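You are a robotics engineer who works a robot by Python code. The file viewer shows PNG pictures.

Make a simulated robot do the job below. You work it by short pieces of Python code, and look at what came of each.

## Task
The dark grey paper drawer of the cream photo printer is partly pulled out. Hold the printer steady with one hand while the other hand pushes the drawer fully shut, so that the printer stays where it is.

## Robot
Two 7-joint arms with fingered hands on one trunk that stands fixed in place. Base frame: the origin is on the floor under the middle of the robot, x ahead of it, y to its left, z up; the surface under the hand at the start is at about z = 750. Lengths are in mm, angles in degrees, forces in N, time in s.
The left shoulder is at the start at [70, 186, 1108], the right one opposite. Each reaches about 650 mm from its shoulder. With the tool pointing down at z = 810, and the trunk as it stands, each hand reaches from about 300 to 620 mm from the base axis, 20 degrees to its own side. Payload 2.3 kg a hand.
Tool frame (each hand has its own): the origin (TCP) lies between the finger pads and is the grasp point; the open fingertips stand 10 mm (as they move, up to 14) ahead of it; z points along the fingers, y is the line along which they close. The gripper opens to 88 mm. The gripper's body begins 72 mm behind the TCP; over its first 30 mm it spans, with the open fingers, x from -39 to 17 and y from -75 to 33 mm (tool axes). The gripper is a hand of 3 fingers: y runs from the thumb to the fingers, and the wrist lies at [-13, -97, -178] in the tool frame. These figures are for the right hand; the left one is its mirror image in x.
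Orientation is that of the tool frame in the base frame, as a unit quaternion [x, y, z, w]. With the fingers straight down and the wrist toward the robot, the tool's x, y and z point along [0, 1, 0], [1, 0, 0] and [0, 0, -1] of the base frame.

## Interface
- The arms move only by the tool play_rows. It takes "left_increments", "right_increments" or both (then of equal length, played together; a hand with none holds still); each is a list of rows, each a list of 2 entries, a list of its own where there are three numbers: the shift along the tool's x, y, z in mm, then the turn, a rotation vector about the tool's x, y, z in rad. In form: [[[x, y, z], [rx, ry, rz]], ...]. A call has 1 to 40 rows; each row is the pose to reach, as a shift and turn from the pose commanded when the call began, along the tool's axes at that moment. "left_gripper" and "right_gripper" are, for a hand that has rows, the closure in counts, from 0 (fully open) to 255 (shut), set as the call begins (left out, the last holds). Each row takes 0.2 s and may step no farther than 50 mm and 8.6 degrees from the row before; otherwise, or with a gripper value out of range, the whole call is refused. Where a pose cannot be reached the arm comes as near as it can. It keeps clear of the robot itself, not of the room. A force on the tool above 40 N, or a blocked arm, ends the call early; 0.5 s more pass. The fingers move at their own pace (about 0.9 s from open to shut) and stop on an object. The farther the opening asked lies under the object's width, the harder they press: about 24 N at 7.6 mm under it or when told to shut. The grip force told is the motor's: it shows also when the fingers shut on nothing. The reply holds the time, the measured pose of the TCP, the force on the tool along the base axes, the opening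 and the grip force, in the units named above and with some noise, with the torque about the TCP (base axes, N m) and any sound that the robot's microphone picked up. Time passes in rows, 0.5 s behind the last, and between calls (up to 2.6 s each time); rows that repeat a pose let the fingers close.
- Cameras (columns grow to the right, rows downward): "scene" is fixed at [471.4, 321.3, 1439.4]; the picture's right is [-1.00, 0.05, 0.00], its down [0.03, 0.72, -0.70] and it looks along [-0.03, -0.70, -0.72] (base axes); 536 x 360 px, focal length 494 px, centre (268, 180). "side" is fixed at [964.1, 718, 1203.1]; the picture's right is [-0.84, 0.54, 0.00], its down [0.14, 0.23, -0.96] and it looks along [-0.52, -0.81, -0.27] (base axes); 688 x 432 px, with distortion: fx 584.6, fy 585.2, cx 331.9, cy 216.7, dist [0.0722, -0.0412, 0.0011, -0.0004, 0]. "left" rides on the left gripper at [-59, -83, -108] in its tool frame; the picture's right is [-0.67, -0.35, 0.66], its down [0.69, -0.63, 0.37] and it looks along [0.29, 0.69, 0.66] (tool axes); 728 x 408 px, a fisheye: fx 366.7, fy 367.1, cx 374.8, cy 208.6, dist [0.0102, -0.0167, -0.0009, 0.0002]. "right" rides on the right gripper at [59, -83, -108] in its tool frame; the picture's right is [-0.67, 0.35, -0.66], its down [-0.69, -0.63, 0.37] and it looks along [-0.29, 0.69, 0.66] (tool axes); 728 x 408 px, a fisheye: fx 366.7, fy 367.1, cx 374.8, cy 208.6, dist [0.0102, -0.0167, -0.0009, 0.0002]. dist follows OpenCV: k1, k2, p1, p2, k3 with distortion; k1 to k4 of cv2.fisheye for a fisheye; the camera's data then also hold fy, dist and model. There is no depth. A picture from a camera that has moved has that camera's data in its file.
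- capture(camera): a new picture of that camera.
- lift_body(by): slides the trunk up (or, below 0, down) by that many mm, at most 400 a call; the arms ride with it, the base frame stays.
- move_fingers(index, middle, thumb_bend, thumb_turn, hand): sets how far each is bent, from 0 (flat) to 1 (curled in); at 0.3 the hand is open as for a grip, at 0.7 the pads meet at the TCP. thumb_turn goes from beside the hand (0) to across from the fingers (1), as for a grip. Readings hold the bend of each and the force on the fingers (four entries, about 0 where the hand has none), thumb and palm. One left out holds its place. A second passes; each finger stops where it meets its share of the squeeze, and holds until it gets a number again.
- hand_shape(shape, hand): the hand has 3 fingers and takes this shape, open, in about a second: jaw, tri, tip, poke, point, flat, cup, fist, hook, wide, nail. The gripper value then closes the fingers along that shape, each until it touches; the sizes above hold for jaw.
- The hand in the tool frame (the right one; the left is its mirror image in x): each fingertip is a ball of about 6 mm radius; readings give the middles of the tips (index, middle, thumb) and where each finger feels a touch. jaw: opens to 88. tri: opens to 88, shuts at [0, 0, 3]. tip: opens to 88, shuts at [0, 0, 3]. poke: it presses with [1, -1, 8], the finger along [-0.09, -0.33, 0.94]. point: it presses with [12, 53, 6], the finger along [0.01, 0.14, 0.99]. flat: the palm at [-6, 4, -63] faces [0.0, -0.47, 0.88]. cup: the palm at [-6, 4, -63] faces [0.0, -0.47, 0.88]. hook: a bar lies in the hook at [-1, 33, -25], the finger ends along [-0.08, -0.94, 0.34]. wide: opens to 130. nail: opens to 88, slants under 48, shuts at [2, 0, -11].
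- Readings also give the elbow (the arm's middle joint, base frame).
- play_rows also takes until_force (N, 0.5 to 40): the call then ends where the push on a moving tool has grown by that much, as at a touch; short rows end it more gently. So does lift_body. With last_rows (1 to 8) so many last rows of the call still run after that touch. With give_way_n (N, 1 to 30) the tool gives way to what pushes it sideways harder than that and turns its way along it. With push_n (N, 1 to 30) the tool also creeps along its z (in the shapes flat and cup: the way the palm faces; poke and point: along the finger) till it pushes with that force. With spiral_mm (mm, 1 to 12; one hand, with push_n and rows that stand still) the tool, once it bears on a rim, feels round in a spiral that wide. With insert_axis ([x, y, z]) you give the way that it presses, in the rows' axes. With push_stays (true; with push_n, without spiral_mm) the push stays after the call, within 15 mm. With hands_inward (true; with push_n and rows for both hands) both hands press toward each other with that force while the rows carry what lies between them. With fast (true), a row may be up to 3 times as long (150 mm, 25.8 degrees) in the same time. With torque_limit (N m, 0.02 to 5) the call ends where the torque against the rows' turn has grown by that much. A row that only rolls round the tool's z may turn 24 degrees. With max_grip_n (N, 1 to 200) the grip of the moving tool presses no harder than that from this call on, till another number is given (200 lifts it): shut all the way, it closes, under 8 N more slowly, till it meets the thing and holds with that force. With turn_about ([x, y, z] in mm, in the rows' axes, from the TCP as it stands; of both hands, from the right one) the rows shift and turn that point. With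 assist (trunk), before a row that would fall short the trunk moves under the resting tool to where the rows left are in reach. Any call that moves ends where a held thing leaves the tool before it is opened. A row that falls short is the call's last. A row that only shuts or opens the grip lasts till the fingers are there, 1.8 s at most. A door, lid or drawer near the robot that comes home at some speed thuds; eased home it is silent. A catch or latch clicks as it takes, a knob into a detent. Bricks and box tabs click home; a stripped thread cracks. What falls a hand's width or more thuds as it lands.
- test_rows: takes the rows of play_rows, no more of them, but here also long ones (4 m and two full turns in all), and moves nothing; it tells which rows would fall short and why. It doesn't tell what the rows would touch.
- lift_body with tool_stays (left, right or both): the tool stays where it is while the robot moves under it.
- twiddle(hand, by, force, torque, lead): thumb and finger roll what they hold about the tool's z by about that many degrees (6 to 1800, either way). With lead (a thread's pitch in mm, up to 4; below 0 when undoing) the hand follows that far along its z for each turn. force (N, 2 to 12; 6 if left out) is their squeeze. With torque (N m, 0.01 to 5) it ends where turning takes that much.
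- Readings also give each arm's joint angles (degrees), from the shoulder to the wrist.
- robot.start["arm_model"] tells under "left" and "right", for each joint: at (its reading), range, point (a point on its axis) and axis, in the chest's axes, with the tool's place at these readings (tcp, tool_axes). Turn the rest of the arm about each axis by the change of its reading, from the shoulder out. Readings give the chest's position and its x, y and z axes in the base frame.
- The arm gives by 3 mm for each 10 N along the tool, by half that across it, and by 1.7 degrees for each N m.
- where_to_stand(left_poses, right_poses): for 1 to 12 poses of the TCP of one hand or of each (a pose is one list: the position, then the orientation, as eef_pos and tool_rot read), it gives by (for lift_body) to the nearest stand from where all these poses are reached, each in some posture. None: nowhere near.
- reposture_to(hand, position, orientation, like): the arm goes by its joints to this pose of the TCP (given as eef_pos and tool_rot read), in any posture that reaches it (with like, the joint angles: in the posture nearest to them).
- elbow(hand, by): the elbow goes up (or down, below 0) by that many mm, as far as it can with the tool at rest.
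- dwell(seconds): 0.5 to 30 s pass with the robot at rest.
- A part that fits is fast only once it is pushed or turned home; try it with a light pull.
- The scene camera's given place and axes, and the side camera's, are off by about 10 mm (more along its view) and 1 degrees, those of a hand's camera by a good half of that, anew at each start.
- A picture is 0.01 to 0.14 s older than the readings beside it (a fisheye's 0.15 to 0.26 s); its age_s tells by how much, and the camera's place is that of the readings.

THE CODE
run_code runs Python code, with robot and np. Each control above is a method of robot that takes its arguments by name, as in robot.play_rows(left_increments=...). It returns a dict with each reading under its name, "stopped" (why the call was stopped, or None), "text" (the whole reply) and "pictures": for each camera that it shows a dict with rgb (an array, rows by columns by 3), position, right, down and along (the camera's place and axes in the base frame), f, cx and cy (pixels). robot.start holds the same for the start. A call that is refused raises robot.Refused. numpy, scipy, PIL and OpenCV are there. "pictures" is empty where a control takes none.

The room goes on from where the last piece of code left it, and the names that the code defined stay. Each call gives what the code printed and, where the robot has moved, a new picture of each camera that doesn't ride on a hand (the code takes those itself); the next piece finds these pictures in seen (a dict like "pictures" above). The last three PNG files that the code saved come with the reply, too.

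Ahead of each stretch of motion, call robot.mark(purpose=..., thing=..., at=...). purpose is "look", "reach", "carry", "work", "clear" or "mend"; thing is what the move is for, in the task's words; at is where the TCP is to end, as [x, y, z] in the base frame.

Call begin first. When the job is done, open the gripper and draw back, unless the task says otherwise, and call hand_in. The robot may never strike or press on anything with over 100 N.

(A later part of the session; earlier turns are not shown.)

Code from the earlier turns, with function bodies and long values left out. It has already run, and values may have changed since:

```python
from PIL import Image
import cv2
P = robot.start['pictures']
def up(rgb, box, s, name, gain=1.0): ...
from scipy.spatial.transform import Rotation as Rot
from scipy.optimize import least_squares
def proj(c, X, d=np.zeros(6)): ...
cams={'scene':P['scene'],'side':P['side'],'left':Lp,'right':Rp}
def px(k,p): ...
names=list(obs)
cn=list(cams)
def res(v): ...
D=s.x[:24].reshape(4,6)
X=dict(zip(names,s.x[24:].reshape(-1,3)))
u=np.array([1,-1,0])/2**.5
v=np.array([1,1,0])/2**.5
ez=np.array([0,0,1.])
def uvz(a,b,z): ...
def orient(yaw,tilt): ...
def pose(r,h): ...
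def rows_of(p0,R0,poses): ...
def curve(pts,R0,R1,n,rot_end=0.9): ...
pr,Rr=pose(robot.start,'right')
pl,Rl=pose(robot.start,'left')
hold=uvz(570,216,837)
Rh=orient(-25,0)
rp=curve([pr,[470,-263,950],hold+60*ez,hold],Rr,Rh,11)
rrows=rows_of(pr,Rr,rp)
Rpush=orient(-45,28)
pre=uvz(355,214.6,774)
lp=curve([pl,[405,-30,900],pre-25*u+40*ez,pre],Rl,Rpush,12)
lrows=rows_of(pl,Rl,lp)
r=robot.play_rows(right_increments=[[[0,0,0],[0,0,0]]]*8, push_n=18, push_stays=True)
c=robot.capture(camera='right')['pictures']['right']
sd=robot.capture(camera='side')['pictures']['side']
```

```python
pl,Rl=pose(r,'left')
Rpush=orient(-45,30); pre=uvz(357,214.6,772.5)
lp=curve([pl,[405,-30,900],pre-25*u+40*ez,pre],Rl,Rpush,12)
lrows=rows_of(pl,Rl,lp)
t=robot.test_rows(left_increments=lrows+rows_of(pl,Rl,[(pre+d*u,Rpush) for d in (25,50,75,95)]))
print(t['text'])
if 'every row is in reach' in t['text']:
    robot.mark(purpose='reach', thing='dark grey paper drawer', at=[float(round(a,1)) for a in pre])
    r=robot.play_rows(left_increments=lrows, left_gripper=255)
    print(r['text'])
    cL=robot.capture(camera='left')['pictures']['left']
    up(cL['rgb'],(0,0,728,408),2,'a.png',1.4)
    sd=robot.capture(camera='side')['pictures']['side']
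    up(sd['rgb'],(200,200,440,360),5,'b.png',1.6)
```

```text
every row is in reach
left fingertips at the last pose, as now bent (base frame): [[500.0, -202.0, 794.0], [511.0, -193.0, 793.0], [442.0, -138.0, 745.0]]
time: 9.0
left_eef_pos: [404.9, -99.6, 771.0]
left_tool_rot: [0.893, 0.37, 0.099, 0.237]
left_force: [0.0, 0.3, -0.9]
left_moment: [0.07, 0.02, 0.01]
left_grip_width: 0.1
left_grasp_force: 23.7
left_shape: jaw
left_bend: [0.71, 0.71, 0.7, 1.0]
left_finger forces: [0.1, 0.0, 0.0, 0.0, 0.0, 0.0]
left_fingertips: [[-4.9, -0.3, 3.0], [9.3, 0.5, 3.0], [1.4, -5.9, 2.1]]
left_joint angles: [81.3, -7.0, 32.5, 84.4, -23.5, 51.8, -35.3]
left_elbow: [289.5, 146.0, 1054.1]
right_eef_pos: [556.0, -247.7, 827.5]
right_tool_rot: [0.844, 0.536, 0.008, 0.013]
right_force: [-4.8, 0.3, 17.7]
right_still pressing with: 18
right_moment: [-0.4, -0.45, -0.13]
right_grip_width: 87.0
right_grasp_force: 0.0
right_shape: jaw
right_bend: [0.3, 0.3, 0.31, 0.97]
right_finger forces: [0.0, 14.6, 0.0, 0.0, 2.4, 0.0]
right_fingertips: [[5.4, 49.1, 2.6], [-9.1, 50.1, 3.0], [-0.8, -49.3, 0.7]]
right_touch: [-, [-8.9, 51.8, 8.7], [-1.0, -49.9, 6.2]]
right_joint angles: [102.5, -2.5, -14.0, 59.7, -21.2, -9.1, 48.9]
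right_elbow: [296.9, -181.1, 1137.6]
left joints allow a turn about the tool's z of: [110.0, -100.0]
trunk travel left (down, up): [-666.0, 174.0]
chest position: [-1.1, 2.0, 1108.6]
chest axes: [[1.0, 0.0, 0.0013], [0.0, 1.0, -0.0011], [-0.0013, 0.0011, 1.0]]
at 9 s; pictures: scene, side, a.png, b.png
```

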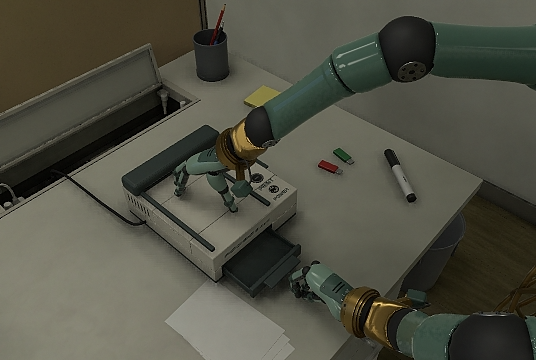

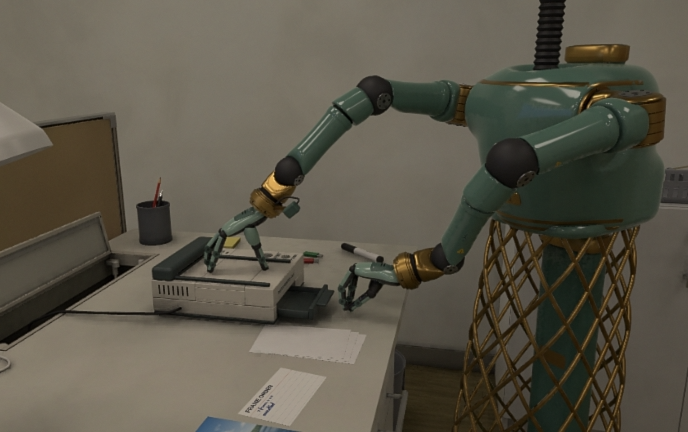

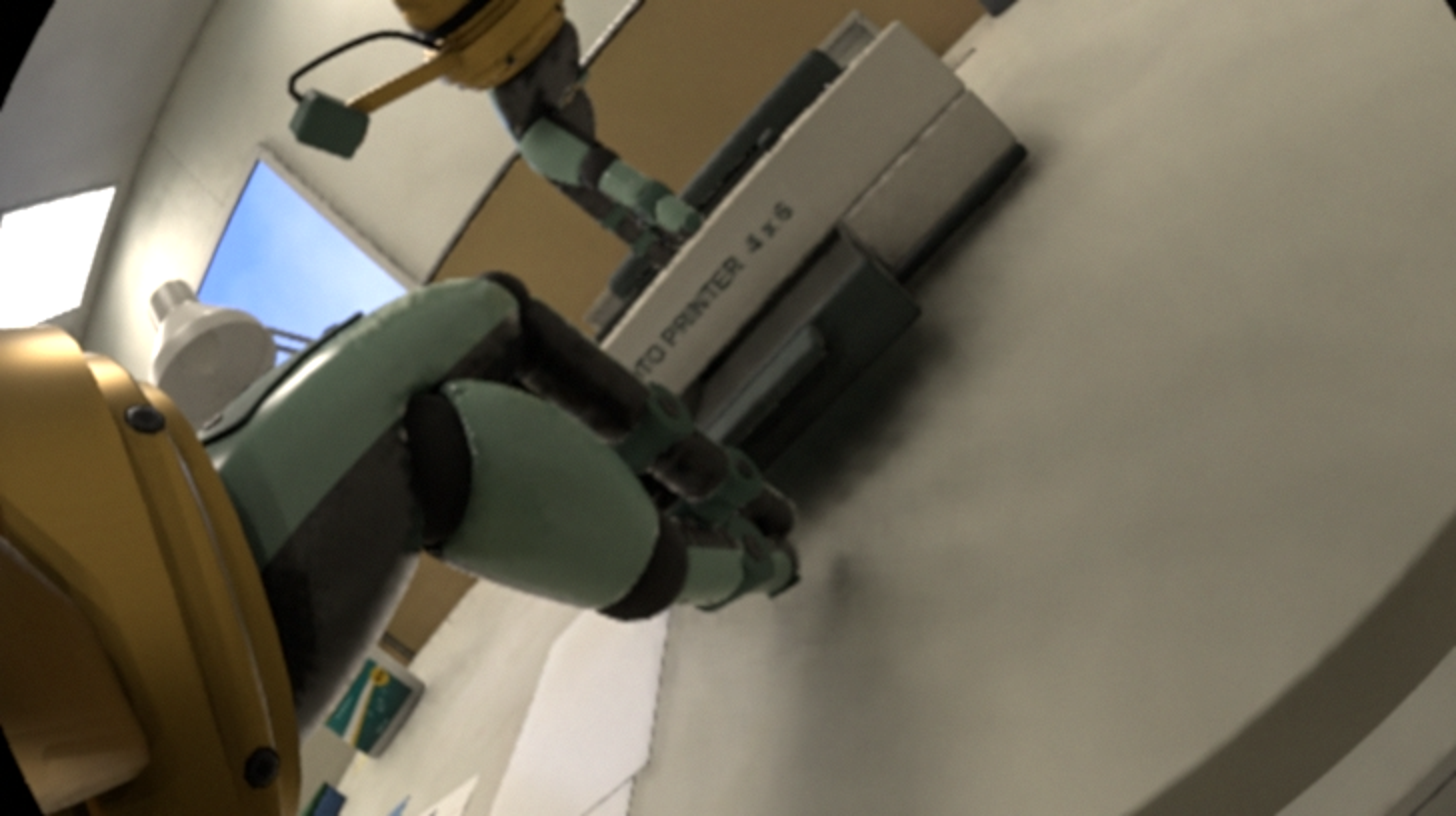

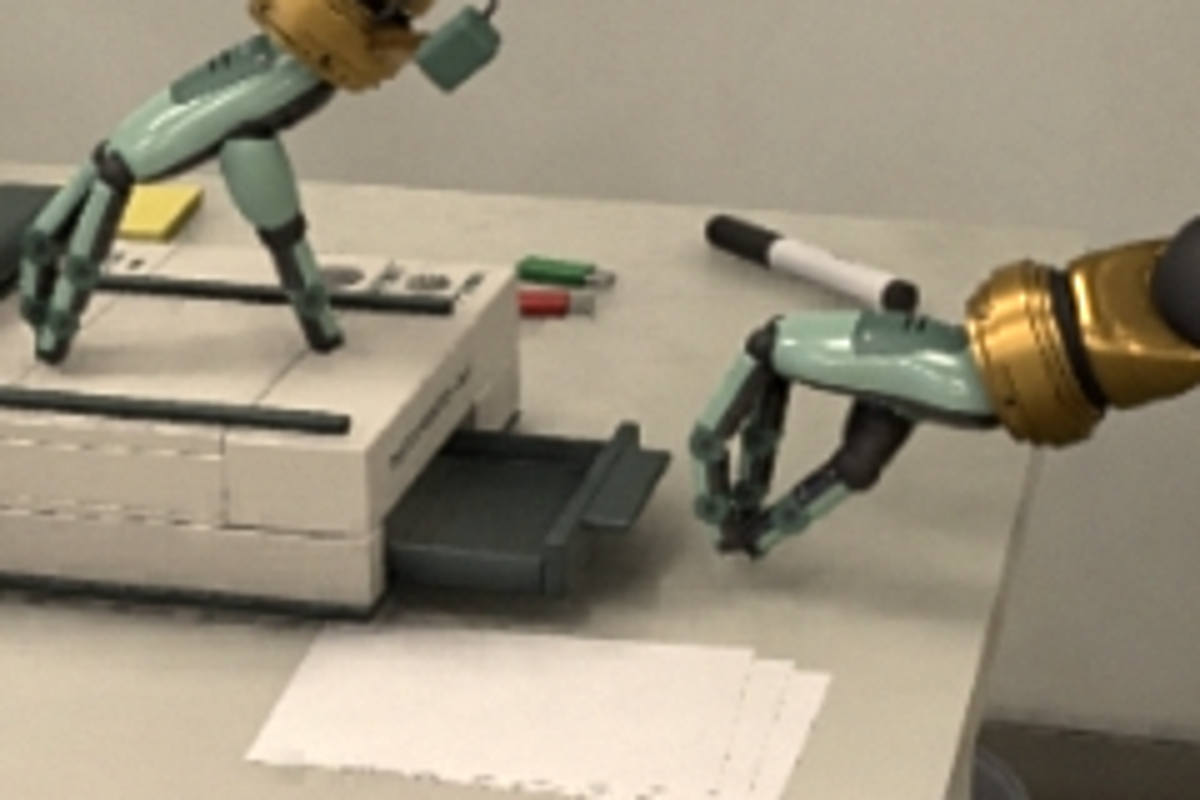

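```python
pl,Rl=pose(r,'left')
print(pl@u,pl@v)
ds=list(np.arange(5,66,5.))+[69,72]
prow=rows_of(pl,Rl,[(pl+d*u,Rl) for d in ds])
robot.mark(purpose='work', thing='dark grey paper drawer', at=[float(round(a,1)) for a in pl+84*u])
r=robot.play_rows(left_increments=prow, until_force=20)
print(r['text'])
p,_=pose(r,'left'); print(p@u,p@v, np.array(r['left_force'])@u)
cL=robot.capture(camera='left')['pictures']['left']
up(cL['rgb'],(0,0,728,408),2,'a.png',1.6)
sd=robot.capture(camera='side')['pictures']['side']
up(sd['rgb'],(130,210,370,360),5,'b.png',1.6)
```

```text
356.73537110861315 215.8797002962529
time: 12.5
left_eef_pos: [457.4, -152.0, 771.5]
left_tool_rot: [0.893, 0.37, 0.099, 0.236]
left_force: [-1.0, 1.3, -0.1]
left_moment: [-0.02, 0.02, 0.0]
left_grip_width: 0.1
left_grasp_force: 24.0
left_shape: jaw
left_bend: [0.72, 0.72, 0.74, 1.0]
left_finger forces: [0.0, 0.5, 0.1, 0.0, 0.0, 0.0]
left_fingertips: [[-5.1, -3.4, 2.1], [9.3, 0.5, 3.0], [2.4, 1.3, -0.3]]
left_touch: [-, [9.1, 19.3, -2.5], -]
left_joint angles: [73.0, -16.2, 37.4, 52.9, -24.8, 31.1, -33.1]
left_elbow: [267.2, 109.7, 1027.1]
right_eef_pos: [556.0, -247.4, 827.4]
right_tool_rot: [0.844, 0.535, 0.006, 0.014]
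right_force: [-4.3, -0.5, 17.7]
right_still pressing with: 18
right_moment: [-0.41, -0.49, -0.13]
right_grip_width: 82.5
right_grasp_force: 0.1
right_shape: jaw
right_bend: [0.3, 0.3, 0.35, 0.97]
right_finger forces: [0.0, 14.8, 0.1, 0.0, 2.5, 0.0]
right_fingertips: [[5.4, 49.1, 2.6], [-9.1, 50.1, 3.0], [-0.8, -49.3, 0.7]]
right_touch: [-, [-8.2, 53.1, 9.7], [0.1, -49.7, 5.8]]
right_joint angles: [102.4, -2.9, -14.5, 59.8, -21.1, -9.2, 49.2]
right_elbow: [296.9, -178.6, 1136.9]
left joints allow a turn about the tool's z of: [10.0, -40.0]
trunk travel left (down, up): [-666.0, 174.0]
chest position: [-0.8, 1.9, 1108.8]
chest axes: [[1.0, 0.0, 0.0011], [0.0, 1.0, -0.0009], [-0.0011, 0.0009, 1.0]]
430.910872455082 215.95041097437158 -1.6263455967290592
at 13 s; pictures: scene, side, a.png, b.png
```

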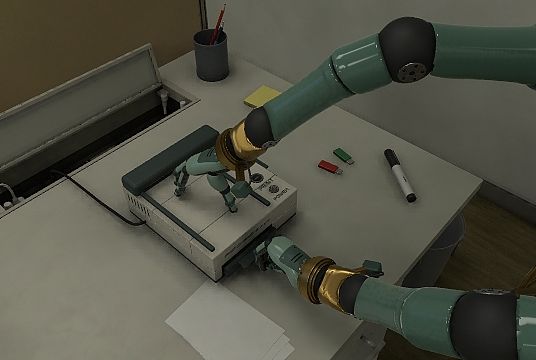

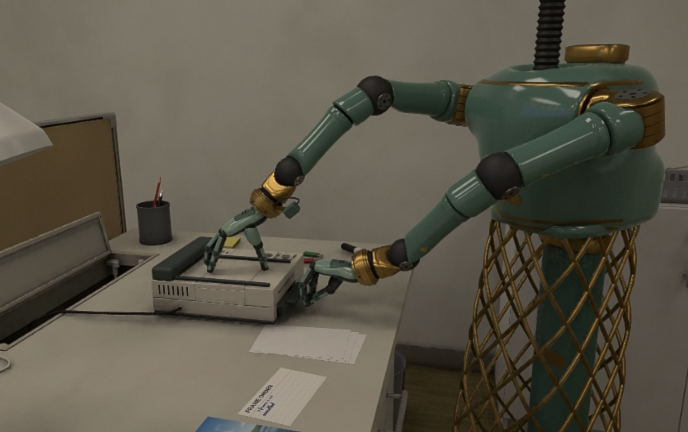

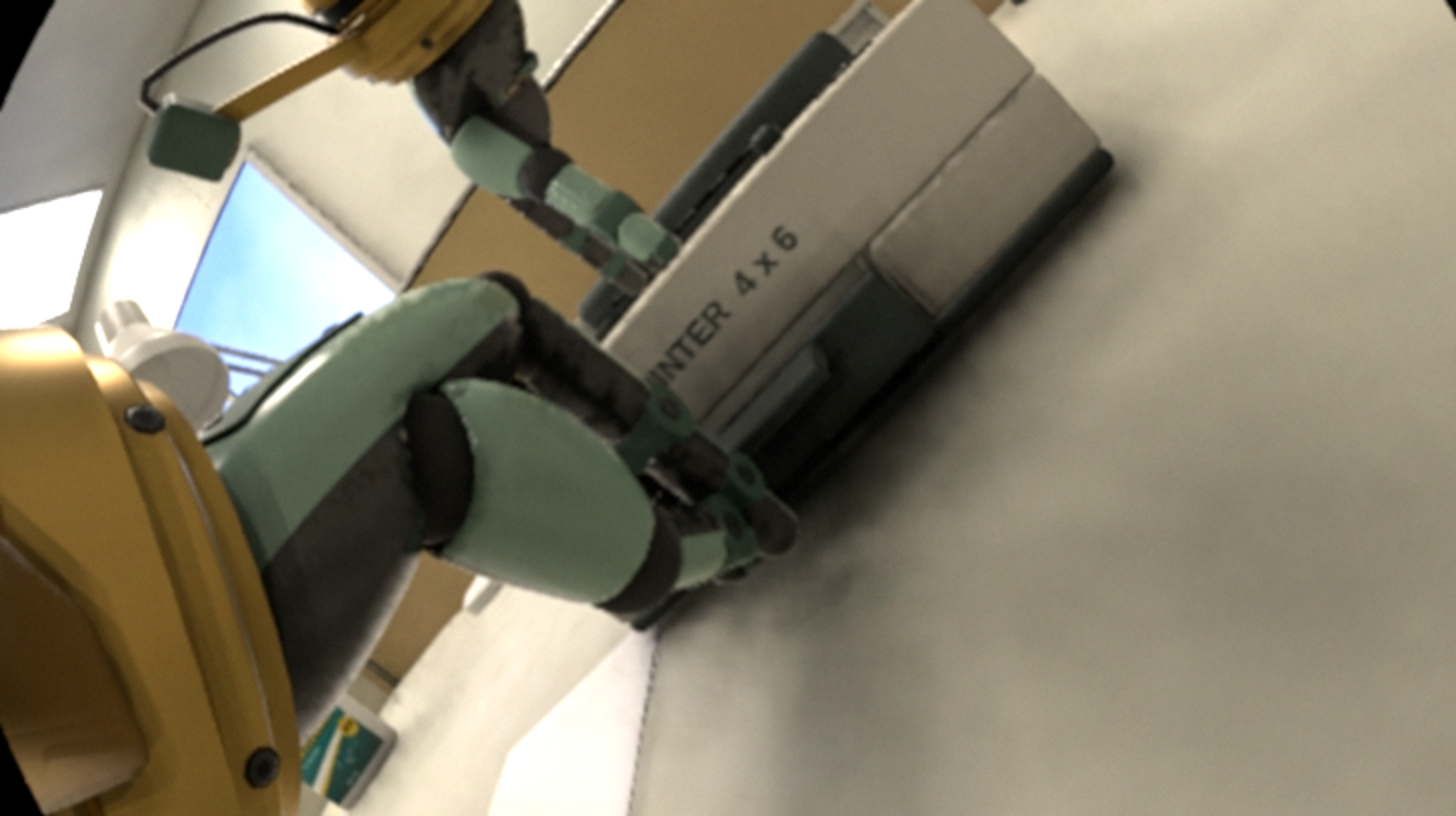

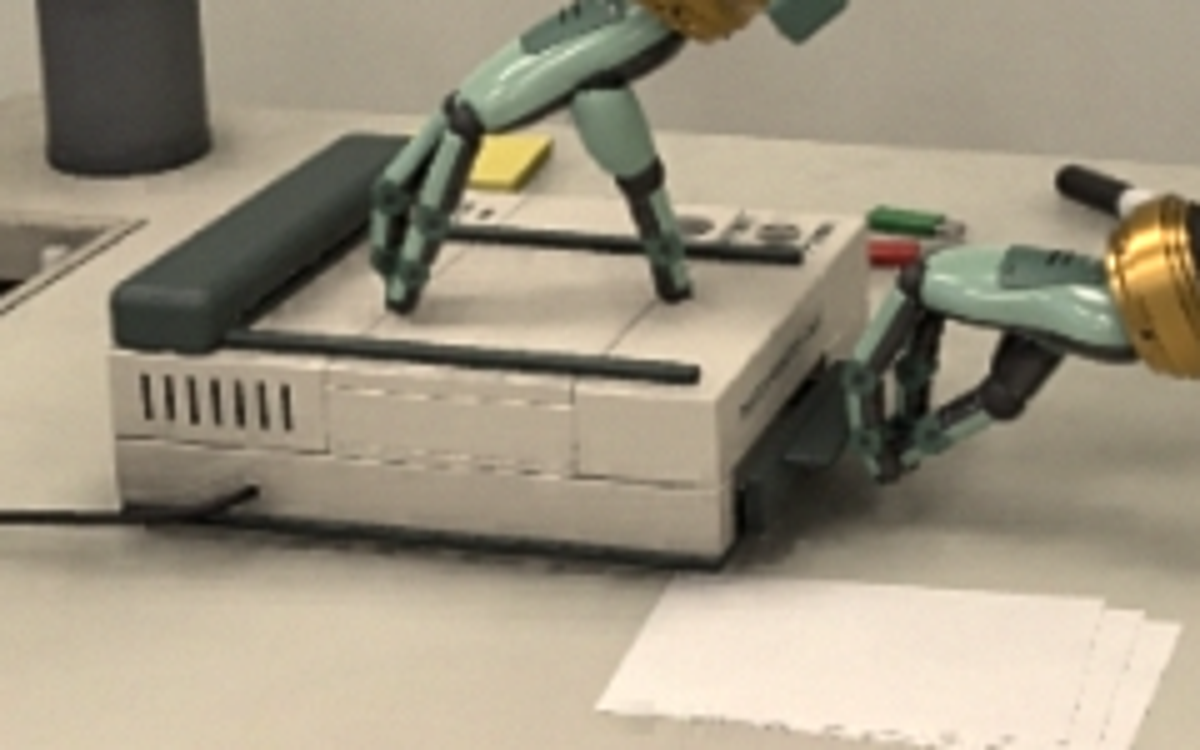

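```python
pl,Rl=pose(r,'left')
prow=rows_of(pl,Rl,[(pl+d*u,Rl) for d in np.arange(1,17)*1.25])
robot.mark(purpose='work', thing='dark grey paper drawer', at=[float(round(a,1)) for a in pl+9*u])
r=robot.play_rows(left_increments=prow, until_force=16)
print(r['text'])
p,_=pose(r,'left'); print(p@u,p@v, np.array(r['left_force'])@u)
cL=robot.capture(camera='left')['pictures']['left']
up(cL['rgb'],(0,0,728,408),2,'a.png',1.6)
sd=robot.capture(camera='side')['pictures']['side']
up(sd['rgb'],(130,210,370,360),5,'b.png',1.6)
sc=robot.capture(camera='scene')['pictures']['scene']
up(sc['rgb'],(100,100,340,320),5,'c.png',1.6)
```

```text
time: 15.5
left_eef_pos: [460.3, -160.3, 771.1]
left_tool_rot: [0.892, 0.37, 0.1, 0.239]
left_force: [-8.9, 5.0, 1.3]
left_moment: [-0.03, -0.13, 0.04]
left_grip_width: 0.1
left_grasp_force: 24.1
left_shape: jaw
left_bend: [0.73, 0.73, 0.74, 1.0]
left_finger forces: [0.0, 9.6, 0.1, 0.1, 0.1, 0.0]
left_fingertips: [[-5.4, -4.5, 1.3], [10.0, -2.4, 2.9], [1.9, 0.4, 0.1]]
left_touch: [-, [10.8, 17.2, -3.3], -]
left_joint angles: [70.9, -18.4, 37.4, 46.7, -26.2, 27.7, -31.7]
left_elbow: [264.0, 102.1, 1021.4]
right_eef_pos: [554.1, -248.3, 827.1]
right_tool_rot: [0.844, 0.536, 0.005, 0.008]
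right_force: [0.9, -1.6, 18.4]
right_still pressing with: 18
right_moment: [-0.11, -0.13, -0.1]
right_grip_width: 77.7
right_grasp_force: 0.0
right_shape: jaw
right_bend: [0.3, 0.29, 0.38, 0.97]
right_finger forces: [0.0, 10.7, 0.1, 0.0, 8.2, 0.0]
right_fingertips: [[5.4, 49.1, 2.6], [-8.1, 50.8, 2.0], [1.5, -47.0, 1.2]]
right_touch: [-, [-10.1, 53.8, 8.8], [2.9, -51.3, 7.8]]
right_joint angles: [102.0, -1.6, -12.8, 58.2, -21.4, -10.6, 47.9]
right_elbow: [299.6, -185.6, 1135.1]
left joints allow a turn about the tool's z of: [10.0, -20.0]
trunk travel left (down, up): [-666.0, 174.0]
chest position: [-2.8, 1.6, 1108.6]
chest axes: [[1.0, -0.0005, 0.0032], [0.0005, 1.0, -0.0016], [-0.0032, 0.0016, 1.0]]
heard: click
stopped in row 12 (left hand): the force on the tool changed by as much as was asked; the commanded pose now lies on the row's line, as far along as the tool got
438.83046840437135 212.13203435596424 -9.82878425849301
at 16 s; pictures: scene, side, a.png, b.png, c.png
```

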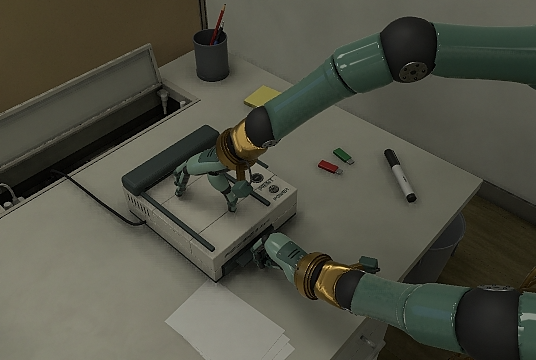

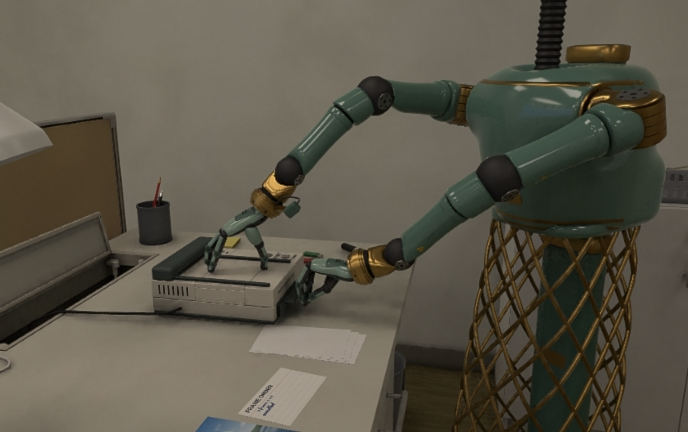

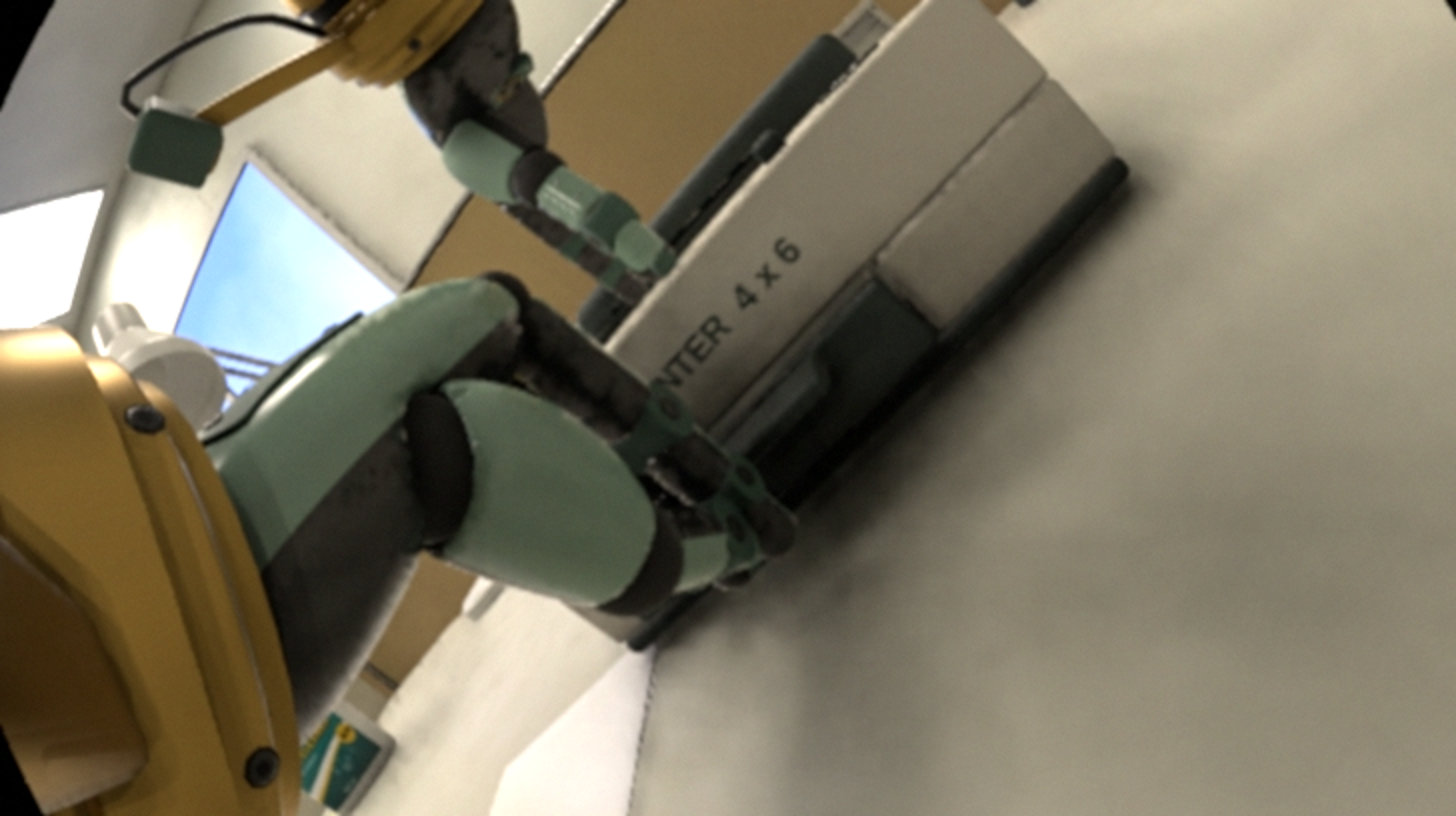

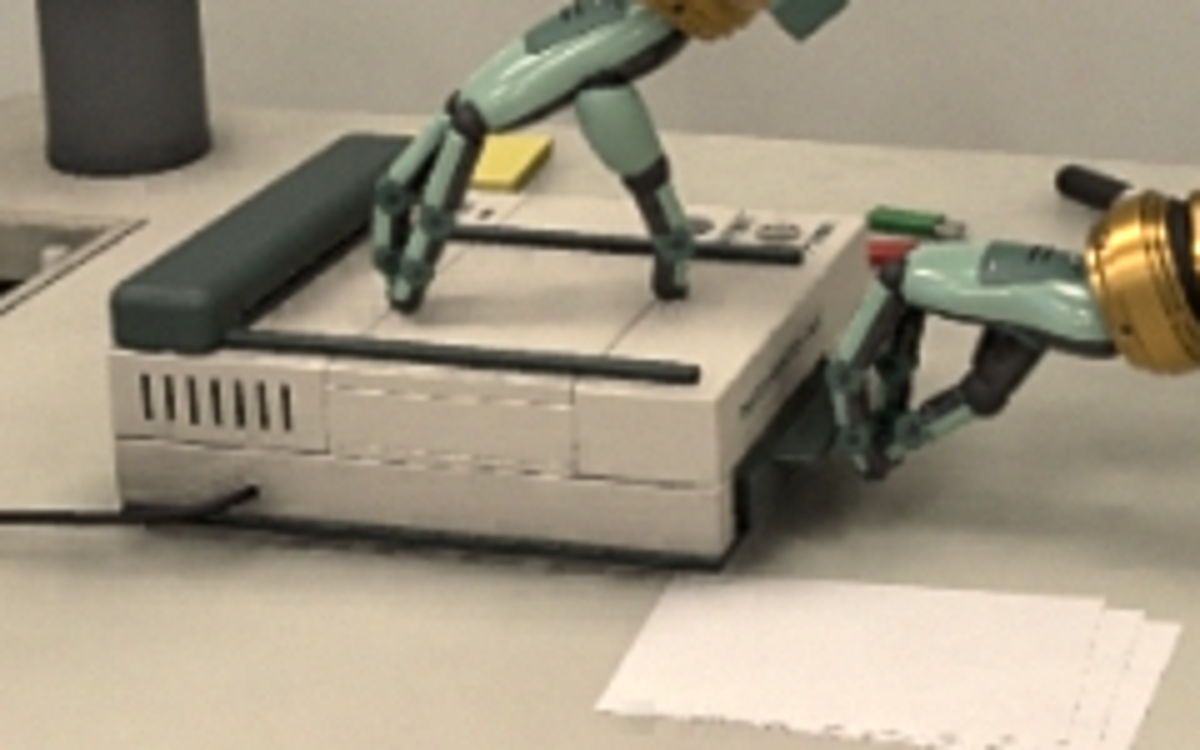

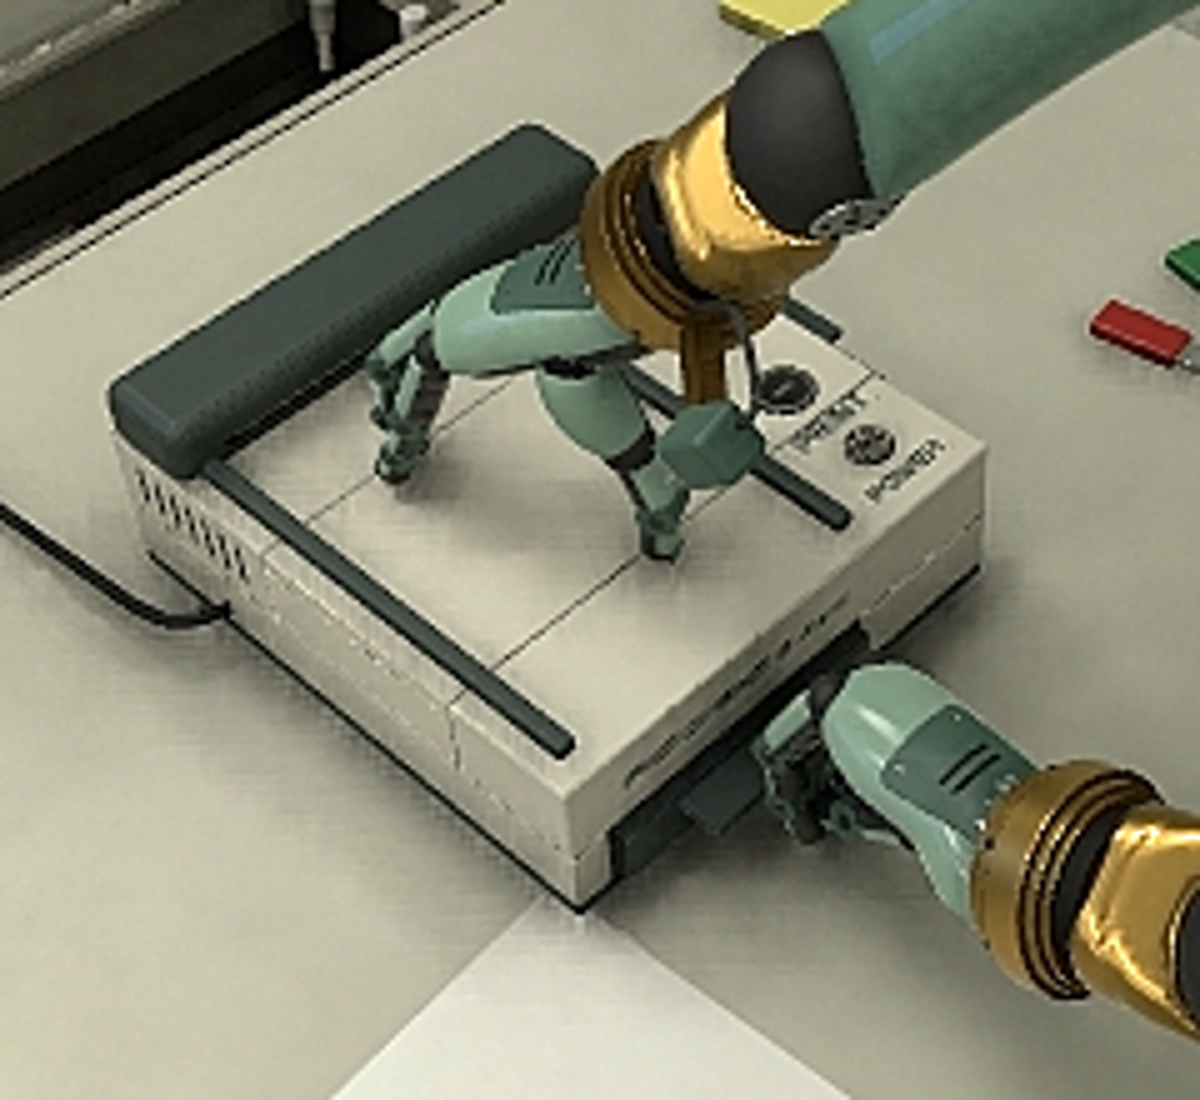

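```python
def avg(k,n=6):
    return np.mean([robot.capture(camera=k)['pictures'][k]['rgb'].astype(float) for _ in range(n)],0)
def gam(a,g=0.55): return 255*(np.clip(a,0,255)/255)**g
sdA=avg('side'); scA=avg('scene'); lA=avg('left',3)
up(gam(sdA),(262,270,322,330),16,'a.png',1.2)
up(gam(scA),(205,210,295,290),12,'b.png',1.2)
up(gam(lA),(330,100,520,280),6,'c.png',1.2)
g=lambda a: cv2.cvtColor(a.astype(np.uint8),cv2.COLOR_RGB2GRAY).astype(np.float32)
print(cv2.phaseCorrelate(g(P['side']['rgb'])[265:325,145:275],g(sdA)[265:325,145:275]))
for n,(k,pp) in {'lip sideL':('side',(822,462)),'lip sceneL':('scene',(716,833))}.items():
    f=lambda a:(proj(cams[k],uvz(a[0],250.2,782.5),D[cn.index(k)])[0]-px(k,pp))
    s_=least_squares(f,[450]); print(n,s_.x,s_.fun)
```

```text
((0.5047134506439193, 0.0035207056756405564), 0.6983427484535877)
lip sideL [447.1] [ 0.  -0.1]
lip sceneL [449.5] [ 0.3 -0.4]
at 19 s; pictures: a.png, b.png, c.png
```

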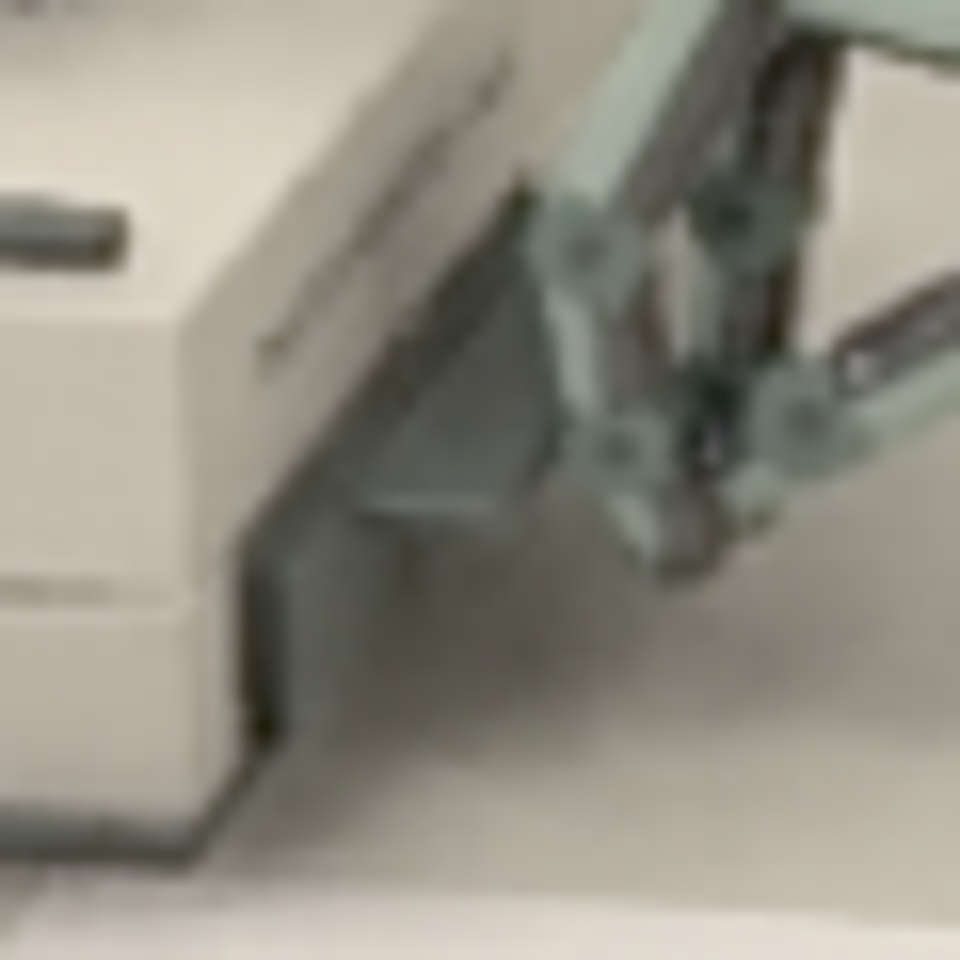

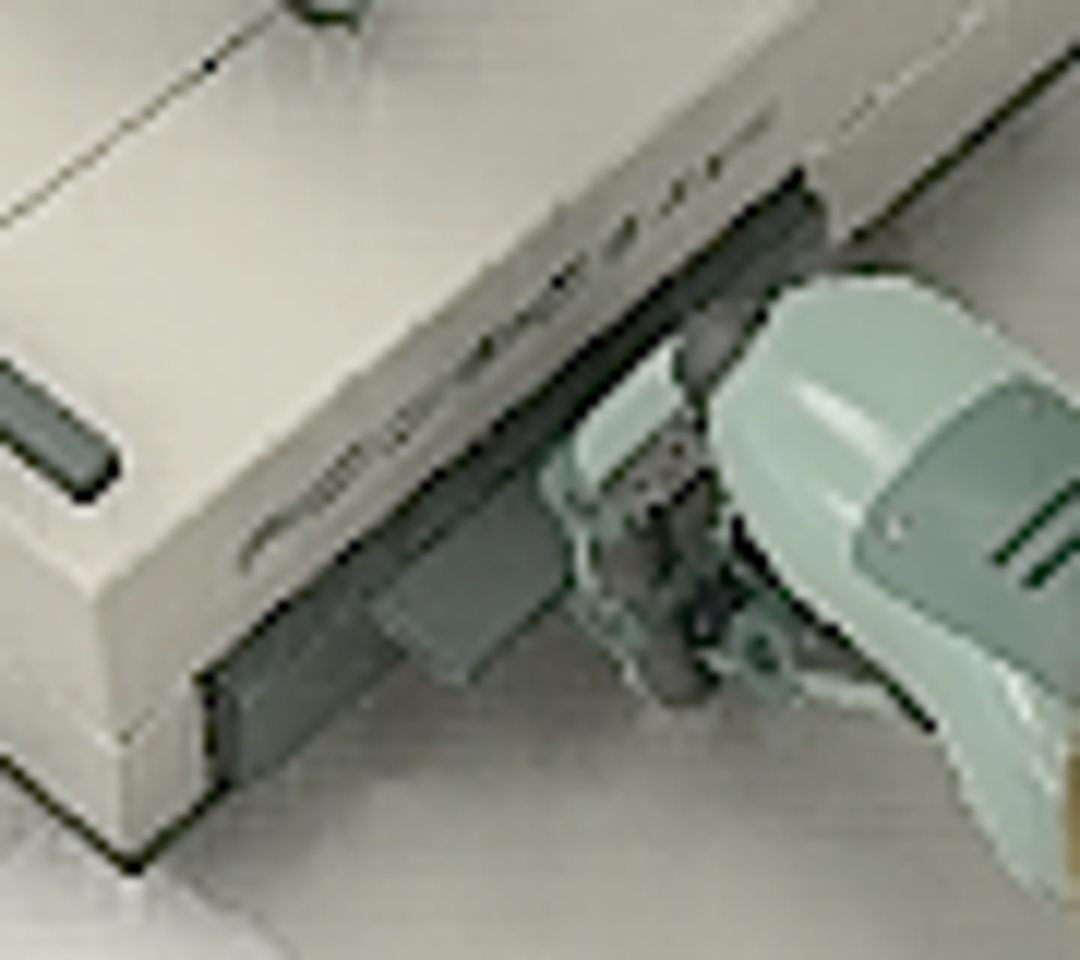

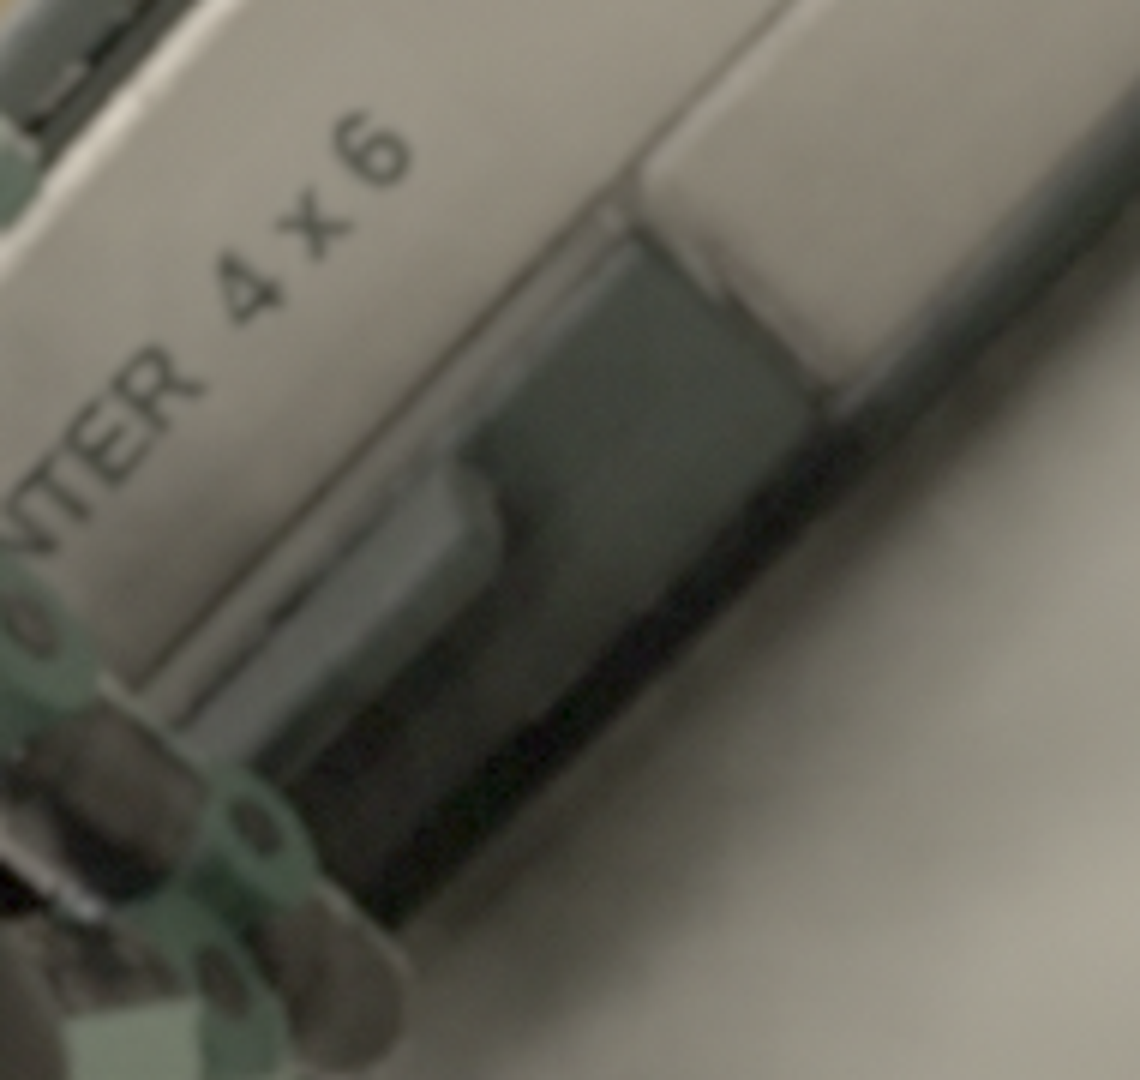

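```python
def pair(a,b,boxa,boxb,s,name):
    ims=[np.array(Image.fromarray(np.clip(gam(x[bx[1]:bx[3],bx[0]:bx[2]].astype(float),0.45)*1.3,0,255).astype(np.uint8)).resize(((bx[2]-bx[0])*s,(bx[3]-bx[1])*s),Image.BICUBIC)) for x,bx in ((a,boxa),(b,boxb))]
    Image.fromarray(np.hstack(ims)).save(name)
pair(P['side']['rgb'],sdA,(296,292,332,328),(265,288,301,324),20,'a.png')
pair(P['scene']['rgb'],scA,(215,255,265,305),(205,245,255,295),14,'b.png')
print(P['side']['rgb'][314,302:318].mean(1)); print(sdA[311,272:288].mean(1))
print(cv2.phaseCorrelate(g(P['side']['rgb'])[270:334,146:274],g(sdA)[270:334,146:274]))
```

```text
[34.  33.3 33.  32.3 32.3 30.7 20.3 30.7 31.  31.3 29.  33.  32.3 30.7
 31.3 34. ]
[92.8 86.2 76.6 75.7 43.3 10.   7.6 13.5 24.5 26.8 25.3 24.6 22.6 20.2
 20.3 20.7]
((-0.009487698797983057, 0.07752182536977159), 0.771057166159153)
at 19 s; pictures: a.png, b.png
```

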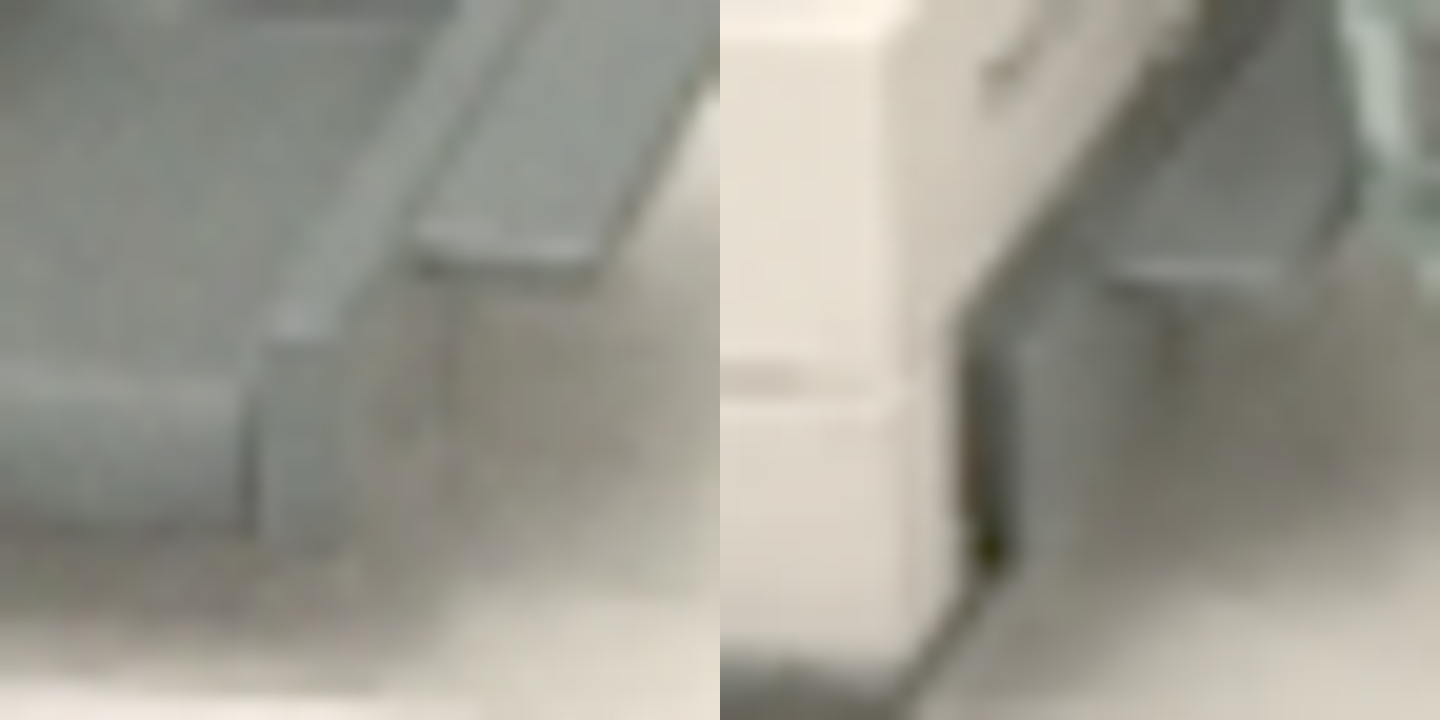

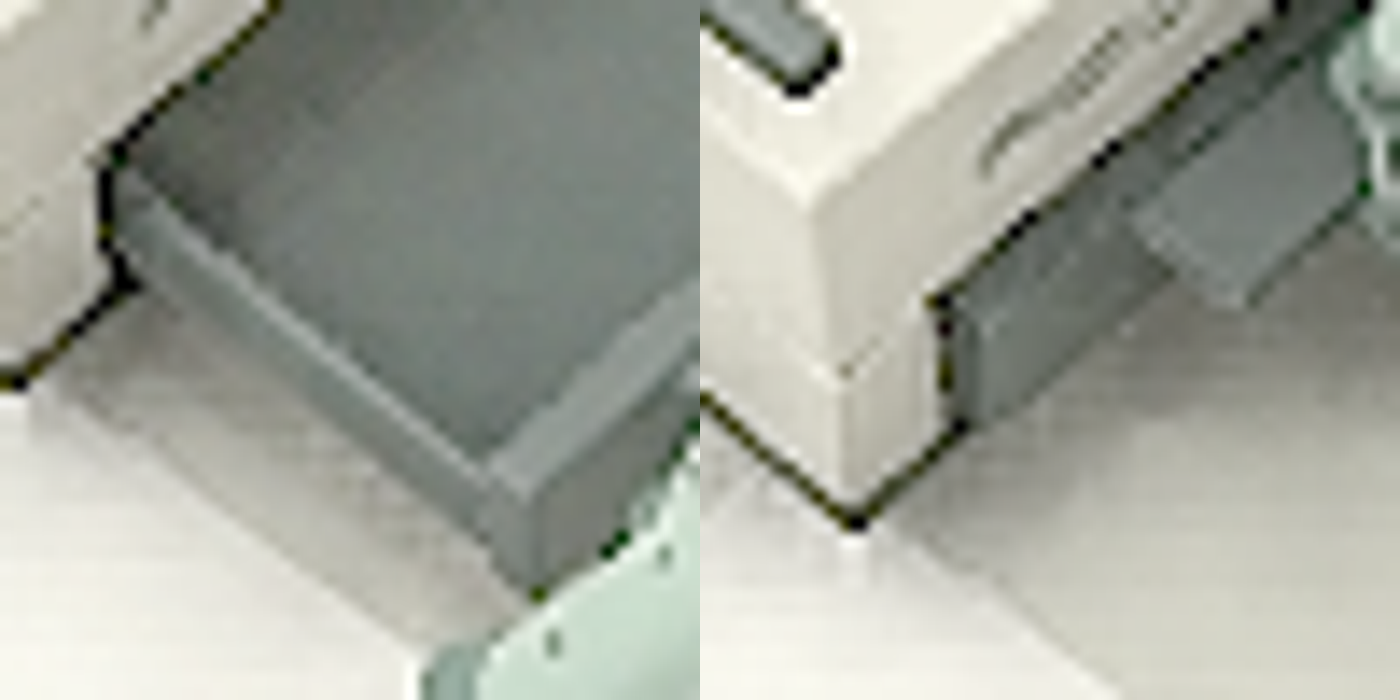

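```python
pl,Rl=pose(r,'left')
e1=pl-55*u+35*ez
rows1=rows_of(pl,Rl,curve([pl,pl-35*u,e1],Rl,Rl,5))
robot.mark(purpose='clear', thing='dark grey paper drawer', at=[float(round(a,1)) for a in e1])
r=robot.play_rows(left_increments=rows1)
print(r['stopped'], r['left_eef_pos'], r['left_force'], r['right_force'], 'heard' in r['text'])
pl,Rl=pose(r,'left'); pr,Rr=pose(r,'right')
eL=np.array([385,-20,900.]); eR=np.array([470,-265,940.])
rowsL=rows_of(pl,Rl,curve([pl,pl-20*u+45*ez,eL],Rl,orient(-30,15),8))
rowsR=rows_of(pr,Rr,curve([pr,pr+85*ez,eR],Rr,orient(-15,0),8))
t=robot.test_rows(left_increments=rowsL,right_increments=rowsR); print(t['text'])
if r['stopped'] is None and 'every row is in reach' in t['text']:
    robot.mark(purpose='clear', thing='cream photo printer', at=[float(a) for a in eR])
    r=robot.play_rows(left_increments=rowsL,right_increments=rowsR,left_gripper=0)
    print(r['text'])
sd2=avg('side',3); sc2=avg('scene',3)
up(sd2,(130,210,370,360),5,'a.png',1.6)
up(sc2,(100,100,340,320),5,'b.png',1.6)
pair(sdA,sd2,(265,288,301,324),(265,288,301,324),20,'c.png')
print(cv2.phaseCorrelate(g(P['side']['rgb'])[270:334,146:274],g(sd2)[270:334,146:274]))
```

```text
None [425.4, -120.5, 806.7] [0.0, 0.2, 0.4] [-2.2, 0.0, 17.1] False
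every row is in reach
left fingertips at the last pose, as now bent (base frame): [[380.0, -22.0, 898.0], [391.0, -11.0, 898.0], [387.0, -18.0, 900.0]]
right fingertips at the last pose, as now bent (base frame): [[520.0, -276.0, 928.0], [515.0, -289.0, 926.0], [426.0, -256.0, 931.0]]
time: 23.1
left_eef_pos: [384.6, -19.2, 900.3]
left_tool_rot: [0.86, 0.493, 0.062, 0.114]
left_force: [-0.1, 0.0, -0.2]
left_moment: [-0.02, -0.03, -0.02]
left_grip_width: 87.5
left_grasp_force: 0.1
left_shape: jaw
left_bend: [0.3, 0.3, 0.33, 0.97]
left_finger forces: [0.0, 0.1, 0.0, 0.1, 0.0, 0.0]
left_fingertips: [[-5.0, 48.4, 1.8], [9.1, 50.3, 3.4], [-0.1, -49.2, 1.1]]
left_joint angles: [123.5, 4.1, 39.5, 126.7, 18.5, 50.1, -44.4]
left_elbow: [271.5, 187.9, 1222.2]
right_eef_pos: [471.5, -268.6, 931.2]
right_tool_rot: [0.794, 0.607, -0.004, -0.014]
right_force: [0.0, -0.5, 0.3]
right_moment: [0.02, 0.02, 0.01]
right_grip_width: 83.0
right_grasp_force: 0.1
right_shape: jaw
right_bend: [0.3, 0.3, 0.34, 0.97]
right_finger forces: [0.1, 0.0, 0.0, 0.0, 0.0, 0.0]
right_fingertips: [[5.4, 49.1, 2.6], [-8.8, 48.7, 4.7], [0.2, -50.1, 1.2]]
right_joint angles: [140.3, 8.3, -10.2, 102.6, -29.7, -1.3, 31.8]
right_elbow: [229.1, -223.1, 1266.3]
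left joints allow a turn about the tool's z of: [210.0, -340.0]
right joints allow a turn about the tool's z of: [40.0, -90.0]
trunk travel left (down, up): [-666.0, 174.0]
chest position: [5.4, -1.8, 1110.5]
chest axes: [[1.0, 0.0, -0.005], [0.0, 1.0, 0.0011], [0.005, -0.0011, 1.0]]
((0.0010075505774125304, -0.005532638727338224), 0.9789446672657505)
at 23 s; pictures: scene, side, a.png, b.png, c.png
```

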